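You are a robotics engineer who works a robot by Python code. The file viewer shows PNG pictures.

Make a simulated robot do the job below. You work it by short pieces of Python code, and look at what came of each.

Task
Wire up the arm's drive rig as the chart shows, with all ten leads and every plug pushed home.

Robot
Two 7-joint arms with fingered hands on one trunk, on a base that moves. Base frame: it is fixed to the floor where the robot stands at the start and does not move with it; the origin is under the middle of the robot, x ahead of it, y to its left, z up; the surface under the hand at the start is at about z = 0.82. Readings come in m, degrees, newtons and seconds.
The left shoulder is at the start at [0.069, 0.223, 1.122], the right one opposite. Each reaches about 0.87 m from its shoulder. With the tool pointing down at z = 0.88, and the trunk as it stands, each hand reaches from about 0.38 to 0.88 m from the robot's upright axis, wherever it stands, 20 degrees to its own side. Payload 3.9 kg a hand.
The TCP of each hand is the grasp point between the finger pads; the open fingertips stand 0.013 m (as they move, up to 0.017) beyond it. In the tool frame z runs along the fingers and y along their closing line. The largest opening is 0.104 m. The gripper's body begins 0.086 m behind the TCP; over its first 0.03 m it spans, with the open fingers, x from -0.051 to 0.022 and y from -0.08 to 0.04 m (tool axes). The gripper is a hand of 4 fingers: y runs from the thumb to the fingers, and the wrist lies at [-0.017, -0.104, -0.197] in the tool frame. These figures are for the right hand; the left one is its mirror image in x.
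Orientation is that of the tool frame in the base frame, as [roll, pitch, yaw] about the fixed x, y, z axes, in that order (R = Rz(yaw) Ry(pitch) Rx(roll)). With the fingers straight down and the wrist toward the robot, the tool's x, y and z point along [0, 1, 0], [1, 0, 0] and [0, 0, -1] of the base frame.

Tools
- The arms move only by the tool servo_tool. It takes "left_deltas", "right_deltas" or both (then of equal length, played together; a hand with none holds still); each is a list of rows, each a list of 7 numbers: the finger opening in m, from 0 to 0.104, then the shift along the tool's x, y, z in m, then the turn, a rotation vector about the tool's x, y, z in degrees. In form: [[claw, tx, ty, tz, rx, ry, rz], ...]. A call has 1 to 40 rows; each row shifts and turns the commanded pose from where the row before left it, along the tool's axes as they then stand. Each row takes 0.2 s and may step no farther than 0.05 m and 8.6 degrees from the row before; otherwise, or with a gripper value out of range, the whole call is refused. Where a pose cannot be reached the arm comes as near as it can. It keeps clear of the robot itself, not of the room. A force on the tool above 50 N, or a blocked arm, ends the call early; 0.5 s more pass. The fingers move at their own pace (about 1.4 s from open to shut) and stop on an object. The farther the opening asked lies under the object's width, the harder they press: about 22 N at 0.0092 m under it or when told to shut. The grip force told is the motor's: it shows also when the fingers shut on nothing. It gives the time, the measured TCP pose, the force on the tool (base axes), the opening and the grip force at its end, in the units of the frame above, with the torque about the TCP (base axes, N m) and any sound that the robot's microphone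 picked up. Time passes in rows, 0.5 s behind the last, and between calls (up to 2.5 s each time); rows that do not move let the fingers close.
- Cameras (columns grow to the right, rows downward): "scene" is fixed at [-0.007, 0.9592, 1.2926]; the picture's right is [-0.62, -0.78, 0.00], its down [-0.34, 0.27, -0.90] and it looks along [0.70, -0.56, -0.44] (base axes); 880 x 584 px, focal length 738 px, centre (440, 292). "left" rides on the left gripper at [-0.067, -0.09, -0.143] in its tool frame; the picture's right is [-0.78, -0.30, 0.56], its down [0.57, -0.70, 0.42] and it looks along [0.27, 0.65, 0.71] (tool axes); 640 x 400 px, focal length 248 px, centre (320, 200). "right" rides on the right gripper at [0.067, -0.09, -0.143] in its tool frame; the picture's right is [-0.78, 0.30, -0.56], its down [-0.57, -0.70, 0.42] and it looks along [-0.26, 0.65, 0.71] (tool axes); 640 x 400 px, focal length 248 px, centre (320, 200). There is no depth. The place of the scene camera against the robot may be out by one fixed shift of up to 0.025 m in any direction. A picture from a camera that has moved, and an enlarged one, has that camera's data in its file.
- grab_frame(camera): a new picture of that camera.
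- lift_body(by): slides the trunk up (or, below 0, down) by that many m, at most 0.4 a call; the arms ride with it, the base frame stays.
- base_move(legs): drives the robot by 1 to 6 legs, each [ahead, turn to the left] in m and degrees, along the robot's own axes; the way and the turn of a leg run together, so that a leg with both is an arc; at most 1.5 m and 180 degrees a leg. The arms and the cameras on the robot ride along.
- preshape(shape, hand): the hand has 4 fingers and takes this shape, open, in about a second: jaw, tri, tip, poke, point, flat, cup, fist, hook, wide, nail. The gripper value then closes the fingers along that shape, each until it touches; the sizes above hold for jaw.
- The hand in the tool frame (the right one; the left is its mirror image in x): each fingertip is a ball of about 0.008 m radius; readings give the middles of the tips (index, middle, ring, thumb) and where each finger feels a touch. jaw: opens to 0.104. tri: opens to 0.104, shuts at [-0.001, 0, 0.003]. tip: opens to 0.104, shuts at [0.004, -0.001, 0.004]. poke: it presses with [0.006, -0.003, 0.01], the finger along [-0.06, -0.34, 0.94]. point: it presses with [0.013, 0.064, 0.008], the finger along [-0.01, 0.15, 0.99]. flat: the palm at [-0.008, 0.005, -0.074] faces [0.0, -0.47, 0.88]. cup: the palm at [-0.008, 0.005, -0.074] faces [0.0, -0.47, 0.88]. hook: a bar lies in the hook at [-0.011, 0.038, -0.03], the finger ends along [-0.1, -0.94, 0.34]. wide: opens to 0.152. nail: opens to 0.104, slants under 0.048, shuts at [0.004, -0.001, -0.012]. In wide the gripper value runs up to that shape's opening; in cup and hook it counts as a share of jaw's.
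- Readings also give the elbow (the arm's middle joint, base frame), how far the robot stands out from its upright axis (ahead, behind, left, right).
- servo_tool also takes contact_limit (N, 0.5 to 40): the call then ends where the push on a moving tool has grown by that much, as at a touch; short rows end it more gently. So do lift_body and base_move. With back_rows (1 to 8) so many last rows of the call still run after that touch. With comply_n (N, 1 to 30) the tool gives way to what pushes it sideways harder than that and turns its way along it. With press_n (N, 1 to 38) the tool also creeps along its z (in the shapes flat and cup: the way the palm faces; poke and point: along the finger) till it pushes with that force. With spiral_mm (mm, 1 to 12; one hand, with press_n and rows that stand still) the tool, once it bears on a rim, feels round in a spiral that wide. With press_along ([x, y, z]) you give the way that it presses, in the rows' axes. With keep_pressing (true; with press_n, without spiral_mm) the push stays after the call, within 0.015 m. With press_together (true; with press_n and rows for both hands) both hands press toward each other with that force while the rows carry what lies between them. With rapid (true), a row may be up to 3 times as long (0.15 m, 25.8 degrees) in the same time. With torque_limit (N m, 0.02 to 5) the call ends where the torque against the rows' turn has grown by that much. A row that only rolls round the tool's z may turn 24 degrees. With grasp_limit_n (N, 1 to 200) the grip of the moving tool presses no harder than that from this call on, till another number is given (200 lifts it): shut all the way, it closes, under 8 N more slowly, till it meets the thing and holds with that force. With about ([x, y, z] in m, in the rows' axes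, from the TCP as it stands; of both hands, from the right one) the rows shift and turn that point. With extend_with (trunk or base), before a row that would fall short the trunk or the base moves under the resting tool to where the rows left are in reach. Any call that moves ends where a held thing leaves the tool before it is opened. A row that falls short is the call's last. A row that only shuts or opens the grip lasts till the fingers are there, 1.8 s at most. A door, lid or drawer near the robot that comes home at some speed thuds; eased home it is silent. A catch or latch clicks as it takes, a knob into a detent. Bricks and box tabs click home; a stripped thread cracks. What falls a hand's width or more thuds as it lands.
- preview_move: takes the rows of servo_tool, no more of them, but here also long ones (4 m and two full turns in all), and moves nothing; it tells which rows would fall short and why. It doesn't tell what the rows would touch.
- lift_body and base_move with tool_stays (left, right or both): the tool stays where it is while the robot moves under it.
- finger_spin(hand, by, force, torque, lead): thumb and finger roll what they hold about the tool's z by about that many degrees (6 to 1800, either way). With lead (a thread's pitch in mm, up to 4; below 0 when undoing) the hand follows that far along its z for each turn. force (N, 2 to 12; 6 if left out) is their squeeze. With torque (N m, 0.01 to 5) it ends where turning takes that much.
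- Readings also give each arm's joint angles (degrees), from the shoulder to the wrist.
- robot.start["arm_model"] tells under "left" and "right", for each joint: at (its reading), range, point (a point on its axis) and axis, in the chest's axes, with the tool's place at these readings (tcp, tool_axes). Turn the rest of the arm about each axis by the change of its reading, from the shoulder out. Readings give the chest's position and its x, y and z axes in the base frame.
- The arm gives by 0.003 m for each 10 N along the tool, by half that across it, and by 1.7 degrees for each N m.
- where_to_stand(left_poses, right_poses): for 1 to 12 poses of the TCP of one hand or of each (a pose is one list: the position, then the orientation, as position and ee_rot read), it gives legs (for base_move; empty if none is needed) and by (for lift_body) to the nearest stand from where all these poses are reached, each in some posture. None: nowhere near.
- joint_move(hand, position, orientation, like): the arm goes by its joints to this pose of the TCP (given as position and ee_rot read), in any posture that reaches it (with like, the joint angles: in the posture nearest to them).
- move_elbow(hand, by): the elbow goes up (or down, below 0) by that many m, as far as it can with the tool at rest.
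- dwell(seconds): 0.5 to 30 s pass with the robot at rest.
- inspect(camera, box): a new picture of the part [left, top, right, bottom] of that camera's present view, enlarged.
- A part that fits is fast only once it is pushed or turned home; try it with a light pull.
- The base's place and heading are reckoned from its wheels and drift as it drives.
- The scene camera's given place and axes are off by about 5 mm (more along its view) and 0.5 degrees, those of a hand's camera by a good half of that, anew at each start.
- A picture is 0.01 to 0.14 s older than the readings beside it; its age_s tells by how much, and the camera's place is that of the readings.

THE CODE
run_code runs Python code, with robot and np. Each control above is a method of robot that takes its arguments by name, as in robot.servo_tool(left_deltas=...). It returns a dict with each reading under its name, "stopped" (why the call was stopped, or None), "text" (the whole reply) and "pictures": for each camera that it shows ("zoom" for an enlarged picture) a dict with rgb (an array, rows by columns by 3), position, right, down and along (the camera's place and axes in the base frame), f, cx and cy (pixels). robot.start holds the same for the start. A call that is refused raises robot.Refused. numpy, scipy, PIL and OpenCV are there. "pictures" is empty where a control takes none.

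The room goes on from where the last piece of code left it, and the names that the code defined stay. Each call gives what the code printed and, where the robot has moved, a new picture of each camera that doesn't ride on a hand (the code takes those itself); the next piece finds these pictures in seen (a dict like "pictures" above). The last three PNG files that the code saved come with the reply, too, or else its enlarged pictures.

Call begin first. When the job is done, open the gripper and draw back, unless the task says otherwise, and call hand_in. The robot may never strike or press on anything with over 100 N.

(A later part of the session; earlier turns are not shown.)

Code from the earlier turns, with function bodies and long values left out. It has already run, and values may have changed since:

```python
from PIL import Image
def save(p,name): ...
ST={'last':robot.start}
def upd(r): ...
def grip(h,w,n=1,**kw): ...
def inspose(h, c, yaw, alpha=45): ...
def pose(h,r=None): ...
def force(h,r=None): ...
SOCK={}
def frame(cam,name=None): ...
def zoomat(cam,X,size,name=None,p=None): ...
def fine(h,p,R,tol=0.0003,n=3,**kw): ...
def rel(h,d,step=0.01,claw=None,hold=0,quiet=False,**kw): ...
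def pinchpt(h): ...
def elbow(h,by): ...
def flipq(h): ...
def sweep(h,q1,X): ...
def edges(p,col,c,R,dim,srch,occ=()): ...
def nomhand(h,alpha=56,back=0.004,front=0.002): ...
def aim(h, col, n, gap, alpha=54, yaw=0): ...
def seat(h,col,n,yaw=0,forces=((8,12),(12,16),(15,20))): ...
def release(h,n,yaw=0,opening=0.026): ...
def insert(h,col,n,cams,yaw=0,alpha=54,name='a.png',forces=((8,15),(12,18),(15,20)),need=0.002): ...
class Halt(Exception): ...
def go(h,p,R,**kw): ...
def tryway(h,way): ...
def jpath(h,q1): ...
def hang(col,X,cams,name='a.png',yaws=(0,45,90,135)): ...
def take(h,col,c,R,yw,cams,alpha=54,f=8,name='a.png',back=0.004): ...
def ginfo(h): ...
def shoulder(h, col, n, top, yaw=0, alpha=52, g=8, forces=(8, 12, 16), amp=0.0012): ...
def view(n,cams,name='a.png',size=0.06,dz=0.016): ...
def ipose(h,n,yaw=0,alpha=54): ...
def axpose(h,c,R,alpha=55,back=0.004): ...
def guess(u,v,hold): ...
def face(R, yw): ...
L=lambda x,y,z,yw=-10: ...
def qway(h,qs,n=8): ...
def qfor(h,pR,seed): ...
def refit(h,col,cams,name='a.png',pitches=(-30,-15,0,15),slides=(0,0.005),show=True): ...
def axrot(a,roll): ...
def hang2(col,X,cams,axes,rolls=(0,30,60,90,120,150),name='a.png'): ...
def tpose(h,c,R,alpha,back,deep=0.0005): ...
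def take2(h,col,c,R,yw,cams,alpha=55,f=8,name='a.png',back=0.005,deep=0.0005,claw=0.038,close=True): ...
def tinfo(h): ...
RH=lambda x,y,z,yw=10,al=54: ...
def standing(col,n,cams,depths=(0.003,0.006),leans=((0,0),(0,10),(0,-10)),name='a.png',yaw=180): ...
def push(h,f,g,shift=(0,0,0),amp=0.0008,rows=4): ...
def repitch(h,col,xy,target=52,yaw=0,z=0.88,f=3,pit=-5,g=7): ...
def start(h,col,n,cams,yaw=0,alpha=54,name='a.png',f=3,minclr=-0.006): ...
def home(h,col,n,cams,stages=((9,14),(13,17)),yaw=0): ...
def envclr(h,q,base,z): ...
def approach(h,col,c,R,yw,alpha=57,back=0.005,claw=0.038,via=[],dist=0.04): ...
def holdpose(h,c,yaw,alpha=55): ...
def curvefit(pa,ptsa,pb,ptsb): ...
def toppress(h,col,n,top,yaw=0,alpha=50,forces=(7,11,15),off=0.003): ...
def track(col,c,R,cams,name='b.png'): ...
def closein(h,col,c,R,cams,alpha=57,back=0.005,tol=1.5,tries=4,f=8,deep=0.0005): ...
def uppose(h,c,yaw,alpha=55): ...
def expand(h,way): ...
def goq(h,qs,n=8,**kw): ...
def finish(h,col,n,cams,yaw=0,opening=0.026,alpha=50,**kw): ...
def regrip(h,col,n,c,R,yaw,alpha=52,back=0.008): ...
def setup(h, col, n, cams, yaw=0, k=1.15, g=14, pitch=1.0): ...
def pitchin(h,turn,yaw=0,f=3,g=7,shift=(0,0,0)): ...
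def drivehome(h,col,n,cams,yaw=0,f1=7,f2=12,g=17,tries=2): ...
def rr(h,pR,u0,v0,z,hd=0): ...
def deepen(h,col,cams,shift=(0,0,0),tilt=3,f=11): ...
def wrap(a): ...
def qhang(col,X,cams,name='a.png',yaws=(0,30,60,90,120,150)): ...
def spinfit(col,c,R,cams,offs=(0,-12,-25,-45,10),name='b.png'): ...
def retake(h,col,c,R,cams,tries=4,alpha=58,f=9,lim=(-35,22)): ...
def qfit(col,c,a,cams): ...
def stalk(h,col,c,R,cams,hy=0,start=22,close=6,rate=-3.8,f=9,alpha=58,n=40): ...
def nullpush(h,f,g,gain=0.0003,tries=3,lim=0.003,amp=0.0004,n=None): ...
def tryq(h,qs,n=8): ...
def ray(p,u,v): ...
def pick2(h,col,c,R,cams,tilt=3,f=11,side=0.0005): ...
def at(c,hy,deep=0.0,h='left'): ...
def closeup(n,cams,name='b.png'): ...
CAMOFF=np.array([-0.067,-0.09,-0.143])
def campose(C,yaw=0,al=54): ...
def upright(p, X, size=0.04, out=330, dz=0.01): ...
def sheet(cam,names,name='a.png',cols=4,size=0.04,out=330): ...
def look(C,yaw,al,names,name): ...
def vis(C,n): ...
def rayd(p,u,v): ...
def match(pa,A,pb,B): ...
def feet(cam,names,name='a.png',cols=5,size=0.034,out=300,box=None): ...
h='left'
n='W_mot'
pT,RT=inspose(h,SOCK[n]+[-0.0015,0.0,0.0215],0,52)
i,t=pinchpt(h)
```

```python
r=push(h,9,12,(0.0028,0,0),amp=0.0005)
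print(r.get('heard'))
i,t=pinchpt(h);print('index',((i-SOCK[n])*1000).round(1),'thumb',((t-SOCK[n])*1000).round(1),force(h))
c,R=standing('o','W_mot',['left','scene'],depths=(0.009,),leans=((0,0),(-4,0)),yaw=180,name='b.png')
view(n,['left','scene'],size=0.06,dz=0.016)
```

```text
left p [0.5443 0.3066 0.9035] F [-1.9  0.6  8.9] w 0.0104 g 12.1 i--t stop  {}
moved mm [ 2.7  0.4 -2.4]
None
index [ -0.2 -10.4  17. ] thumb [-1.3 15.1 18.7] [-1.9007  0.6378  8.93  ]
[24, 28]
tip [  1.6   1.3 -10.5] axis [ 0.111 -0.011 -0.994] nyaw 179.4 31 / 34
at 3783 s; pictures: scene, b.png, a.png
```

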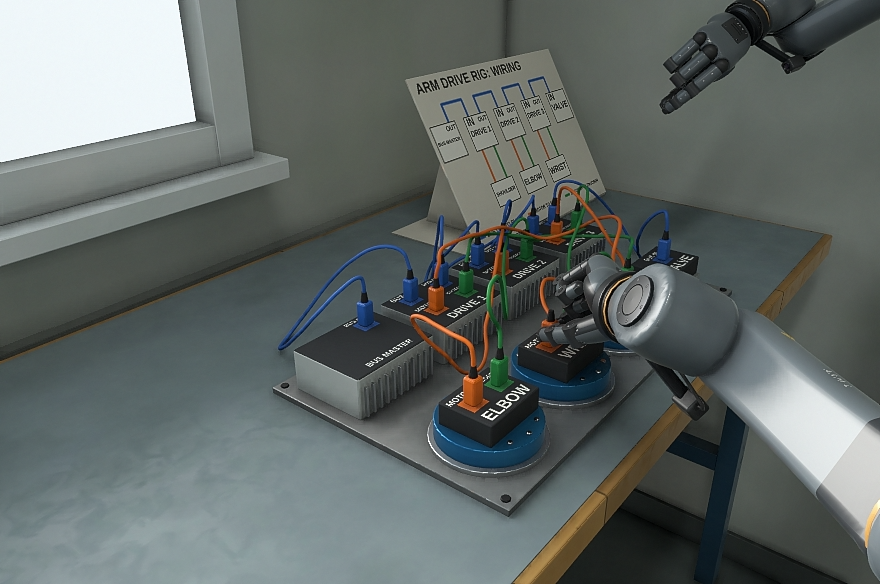

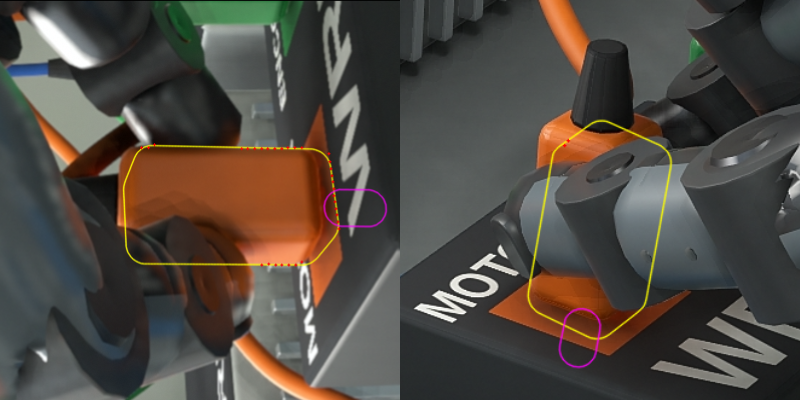

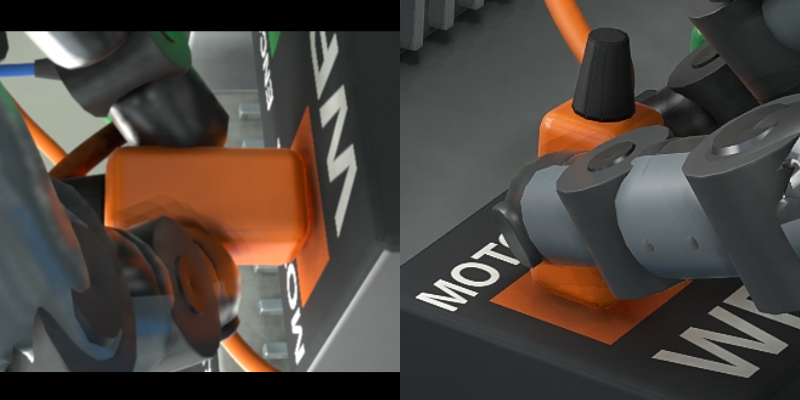

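```python
r=push(h,10,12,(0.001,0,0),amp=0.0004)
rel(h,[-0.0005,0,0.0012],step=0.001,hold=2,quiet=True)
grip(h,0.021,2)
rel(h,[-0.03,0,0.008],step=0.004,contact_limit=3)
rel(h,[-0.025,0,0.02],step=0.008,contact_limit=3)
try: look([0.33,0.37,0.888],0,72,['W_mot','W_enc','D2_mot','S_mot'],'a.png')
except Halt as e: print(e)
c,R=standing('o','W_mot',['left','scene'],depths=(0.009,),leans=((0,0),(-3,0)),yaw=180,name='b.png')
feet('scene',['W_mot','W_enc','E_mot','E_enc'],'c.png',cols=4,size=0.05)
```

```text
left p [0.5448 0.3065 0.9057] F [-3.5  1.3 10.7] w 0.0106 g 12.0 i--t stop  {}
moved mm [ 0.5 -0.1  2.2]
left p [0.5447 0.3065 0.9059] F [-0.5  0.4  0. ] w 0.0198 g 0.0 i--- stop  {}
left p [0.5176 0.3057 0.9098] F [-0.   0.2 -0.5] w 0.021 g 0.1  stop  {}
left p [0.4928 0.3064 0.9281] F [ 0.1 -0.3  0.4] w 0.021 g 0.0  stop  {}
[0.494 0.303 0.93 ]
left err 2.1 0.3 q [-39   7 -38 108 -42  14 -40] F [ 0.2  0.1 -0.1] w 0.021 clr 0.058 thumb motors now 0.06 thumb
[65, 65]
tip [  0.1  -0.  -10.4] axis [-0.032 -0.004 -0.999] nyaw 172.2 83 / 101
at 3795 s; pictures: scene, a.png, b.png, c.png
```

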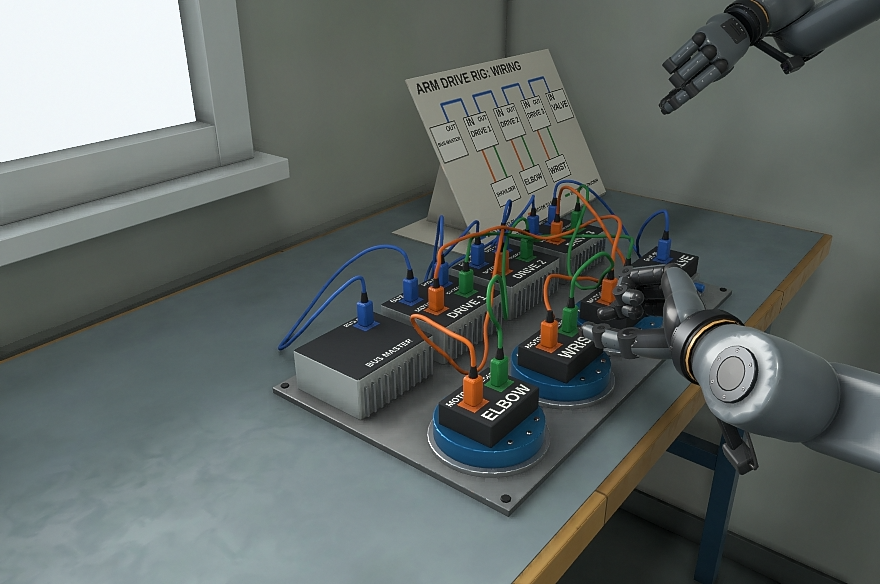

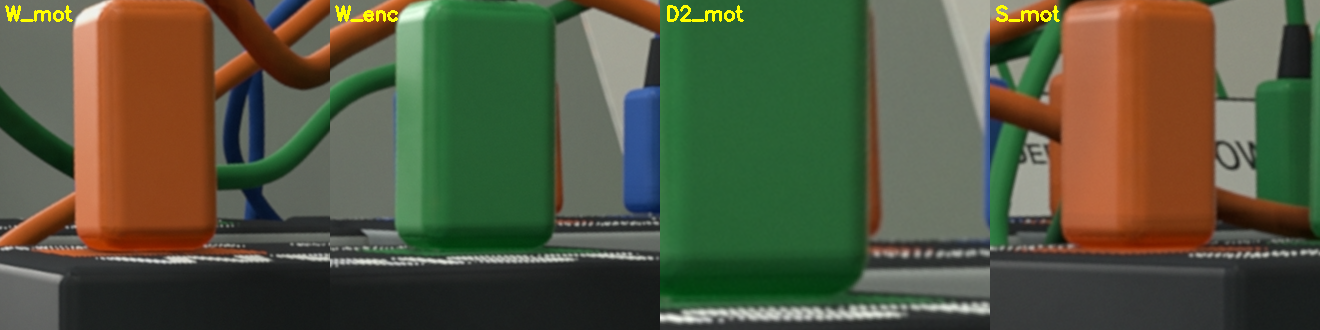

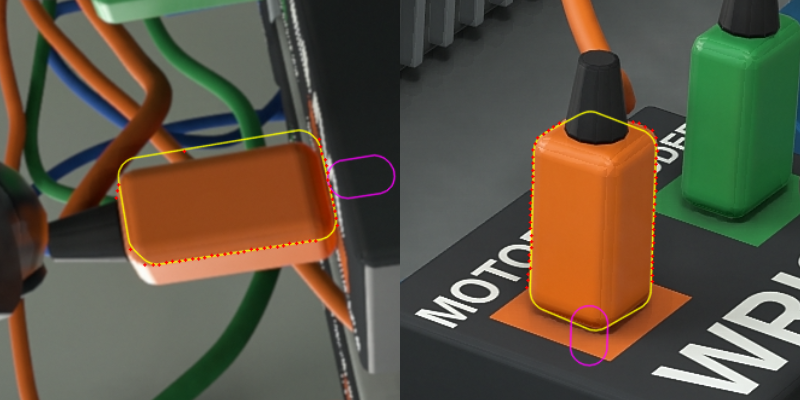

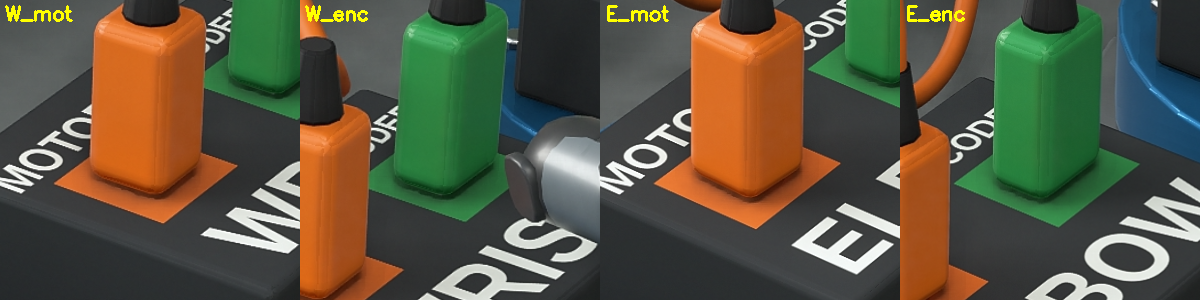

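```python
try:
    go('left',*L(0.49,0.30,1.03,0))
    p,R=inspose('left',[0.70,0.16,1.13],-5,22);print((p+R@CAMOFF).round(3))
    go('left',*L(0.56,0.26,1.11,0))
    go('left',p,R,minclr=0.06)
except Halt as e: print(e)
qa=zoomat('left',np.array([0.74,0.16,0.88]),300,'a.png')
qb=zoomat('right',np.array([0.77,0.15,0.88]),200,'b.png')
save(frame('left'),'c.png')
```

```text
left err 1.9 0.3 q [-18  30 -54 137 -26 -36 -24] F [0.5 0.4 0. ] w 0.021 clr 0.091 thumb motors now 0.15 thumb
[0.572 0.239 1.233]
left err 1.6 0.3 q [  4  20 -52 136 -13 -56 -27] F [-0.1 -0.1  0.3] w 0.021 clr 0.159 thumb plugs now 0.198 thumb
left err 2.2 0.5 q [ 53  12 -40  93  43 -70 -20] F [0.4 0.3 0.3] w 0.021 clr 0.143 elbow motors now 0.198 elbow
at 3801 s; pictures: scene, a.png, b.png, c.png
```

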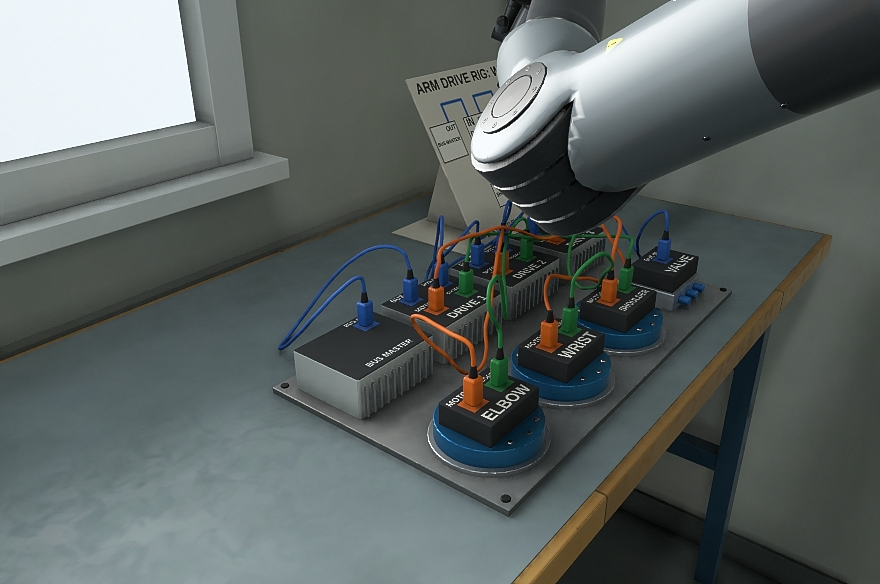

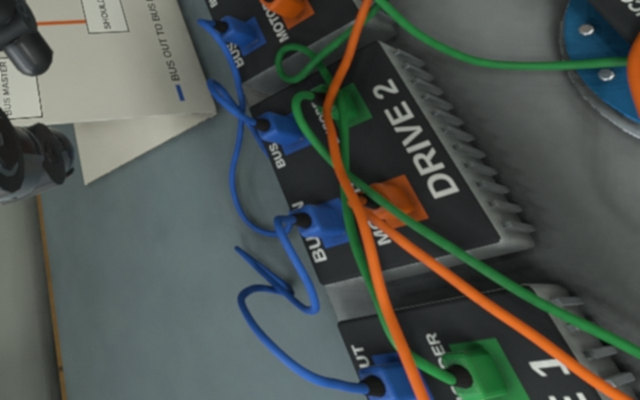

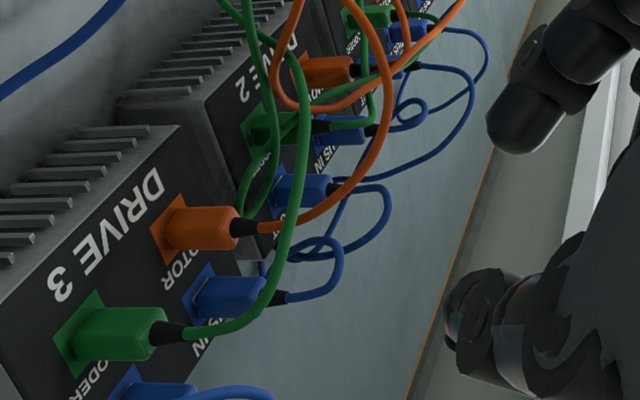

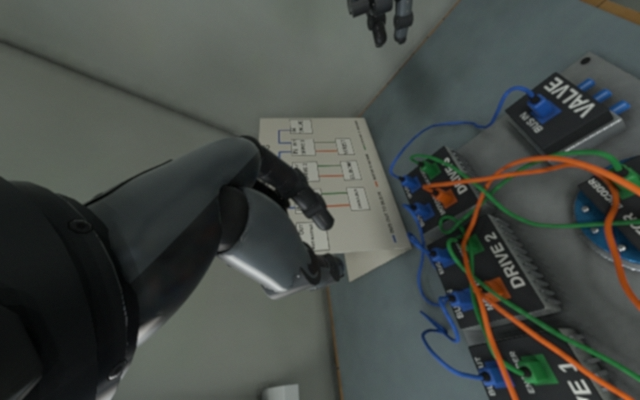

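```python
try:
    go('left',*L(0.56,0.28,1.12,0),claw=0.08)
    go('left',*L(0.50,0.36,1.08,0),claw=0.08)
except Halt as e: print(e)
try:
    go('right',*RH(0.53,0.0,1.12,20,50),claw=0.08)
except Halt as e: print(e)
try: elbow('left',-0.05)
except Exception as e: print(e)
print(pose('left')[0],pose('right')[0],force('left'),force('right'),ST['last']['left_grip_width'],ST['last']['right_grip_width'])
now=robot.grab_frame(camera='scene')['pictures']['scene']['rgb'];st=robot.start['pictures']['scene']['rgb']
Image.fromarray(np.hstack([st,now])).save('a.png')
feet('scene',list(SOCK),'b.png')
```

```text
left err 2.8 0.4 q [ 13  34 -53 139 -10 -55 -13] F [ 0.3 -0.1 -0.1] w 0.0791 clr 0.166 elbow plugs now 0.207 thumb
NOT REACHED: left hand would fall short: row 4 (row 4: joint 3, 4 at its end (1 is at the shoulder); short by 0.009 m and 0.0 degrees; another posture of the arm reaches the last pose; with extend_with the robot looks for a place from which the rows are in reach)
move not done
right err 0.6 0.3 q [ 18 127 -63 131  33  45 -16] F [ 0.3  0.3 -0.1] w 0.0803 clr 0.167 elbow wallR now 0.218 thumb
elbow [0.1697 0.5634 1.0295] [ -3  12 -46 138  -8 -58 -42] None
[0.5598 0.2787 1.1232] [ 0.5299 -0.0012  1.1244] [-0.3835  0.5128  0.6   ] [ 0.2224  0.4589 -0.2   ] 0.0791 0.0803
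at 3806 s; pictures: scene, a.png, b.png
```

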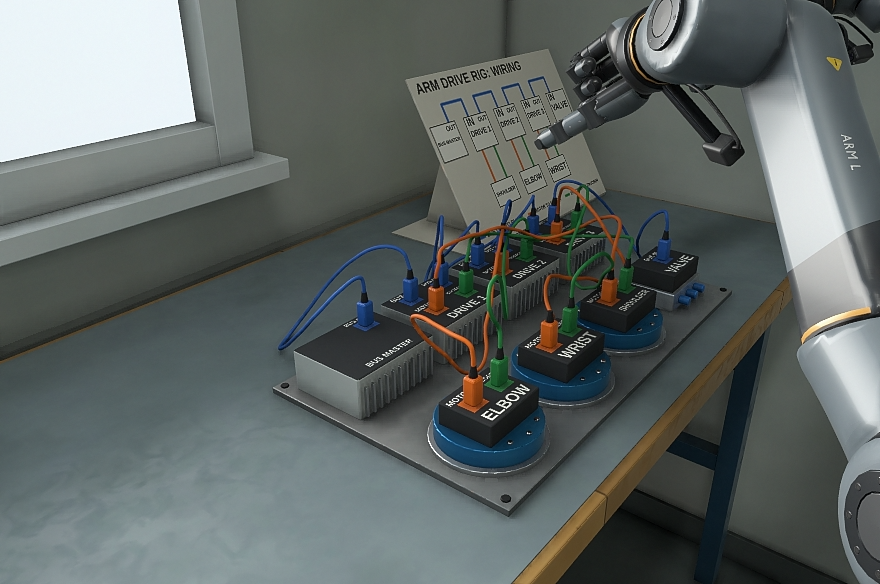

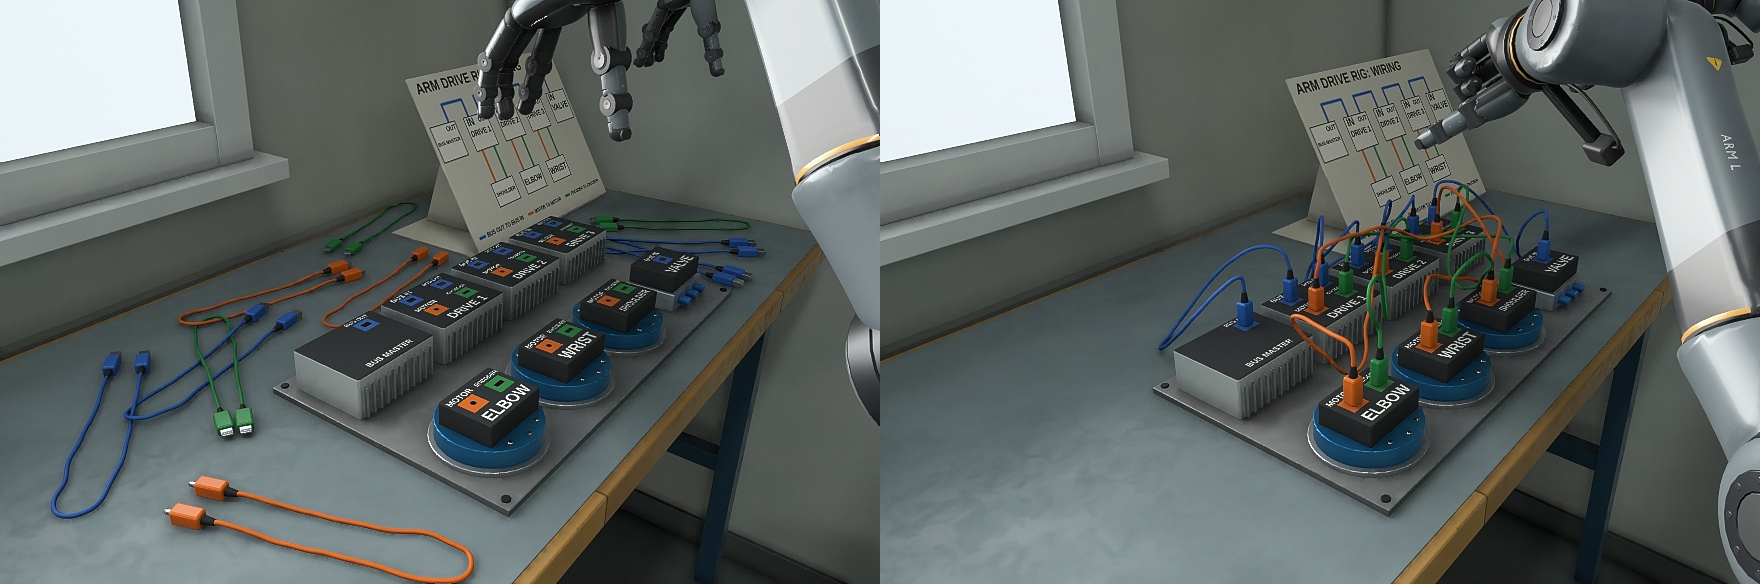

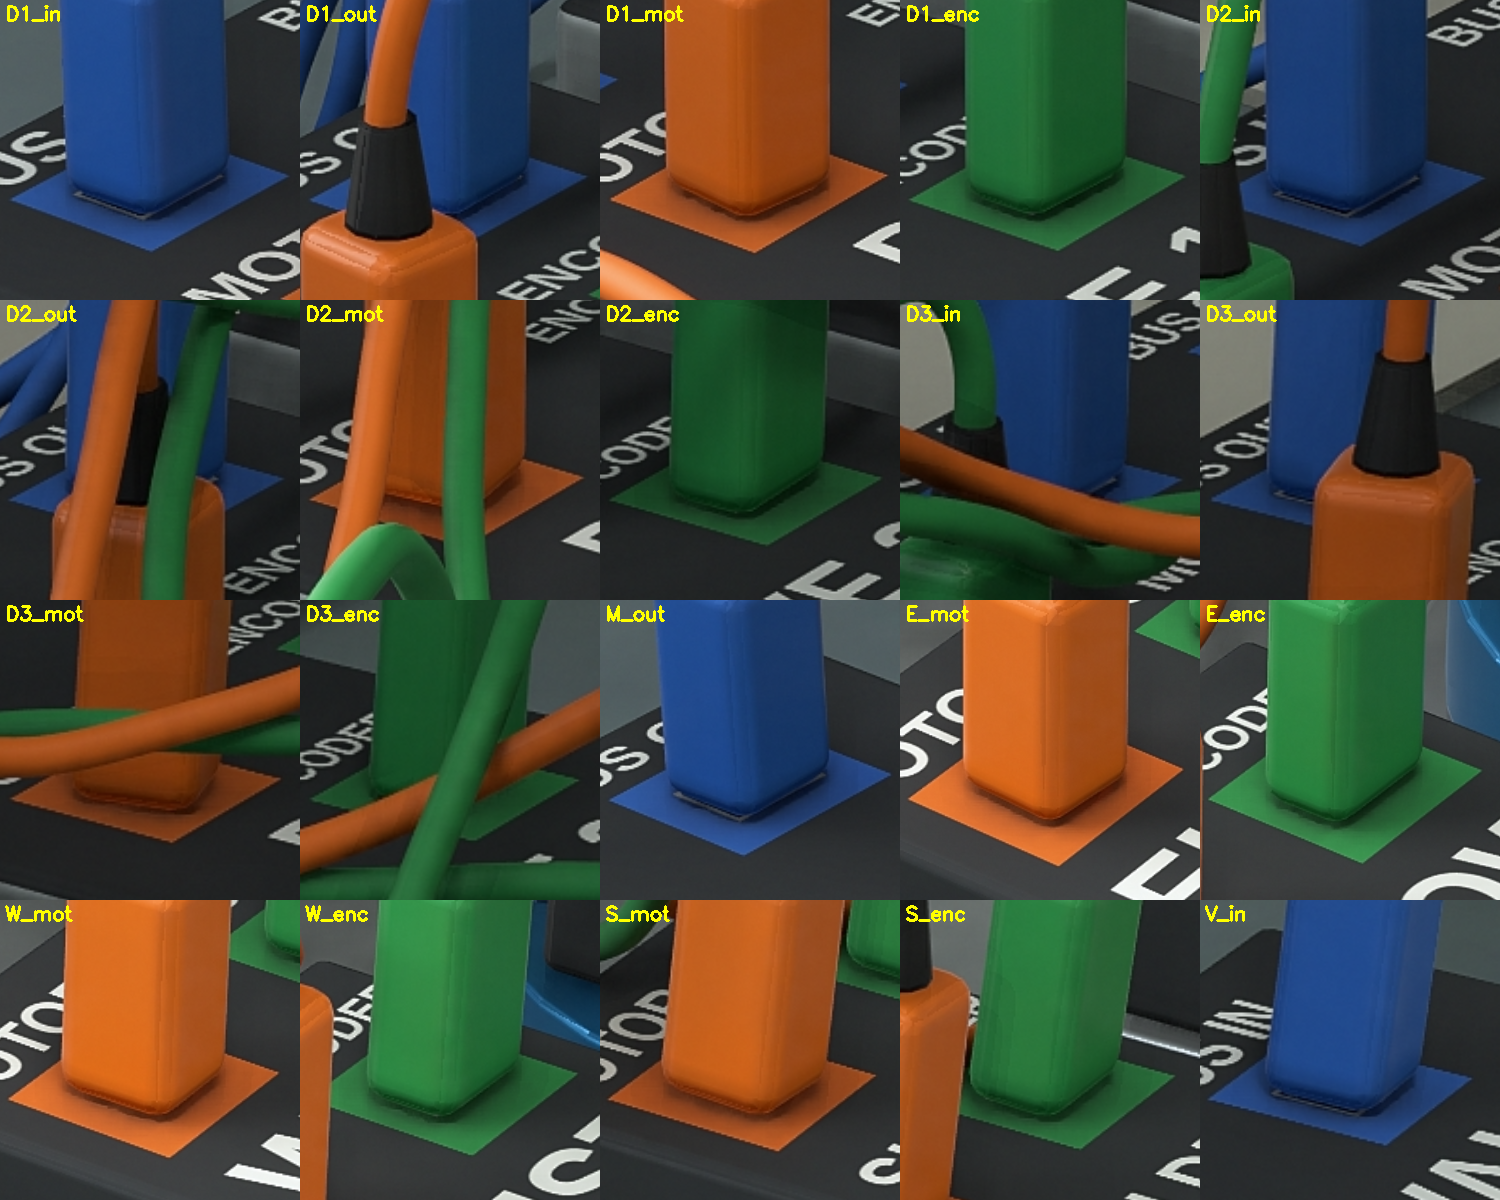

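```python
try:
    r=upd(robot.lift_body(by=0.06));print(r['stopped'])
except robot.Refused as e: print(e)
r=upd(robot.dwell(seconds=5));print(r.get('heard'),pose('left')[0],pose('right')[0],force('left'),force('right'))
r=robot.inspect(camera='scene',box=[270,160,730,465]);Image.fromarray(r['pictures']['zoom']['rgb']).save('a.png')
```

```text
None
None [0.5602 0.2794 1.1836] [ 0.5308 -0.0007  1.1845] [-0.0552  0.066  -0.08  ] [-0.0742  0.1122  0.08  ]
at 3813 s; pictures: scene, a.png
```

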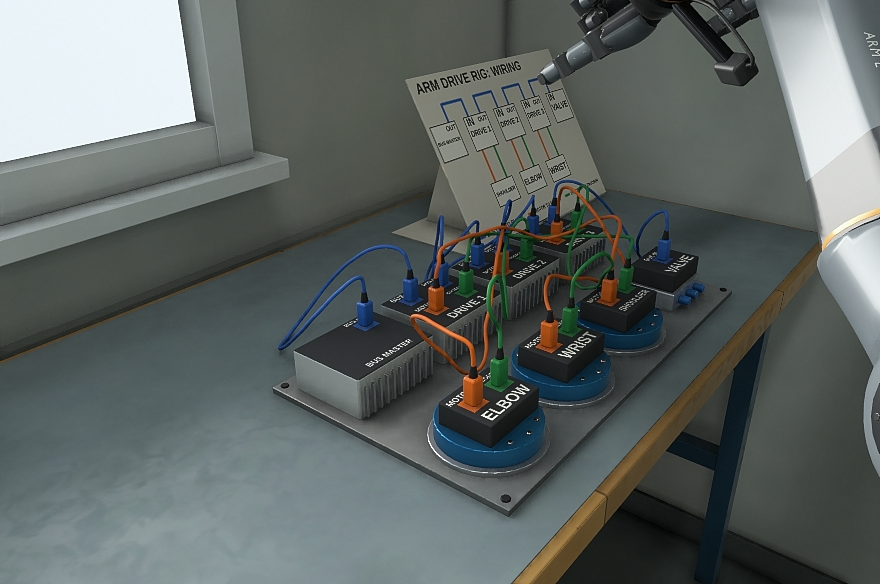

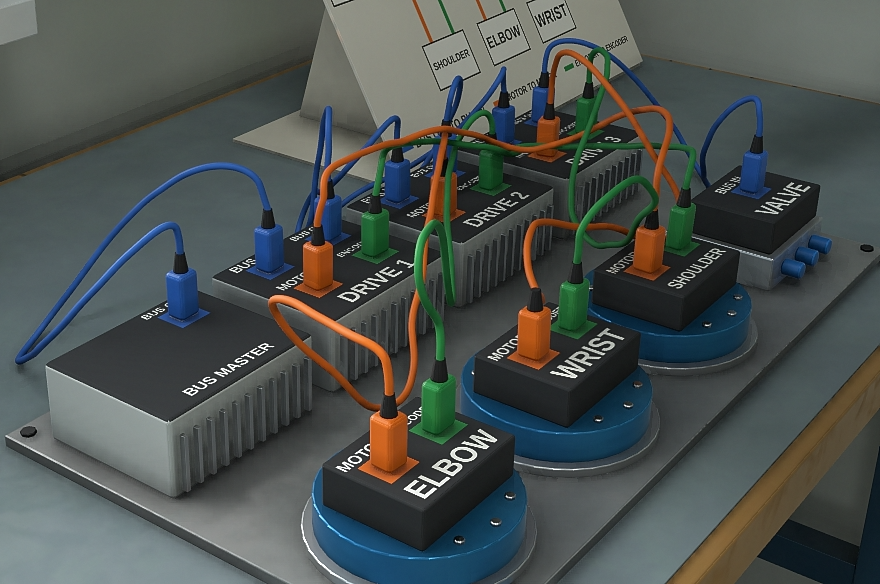

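Request:
hand_in()

```text
Handed in.
```

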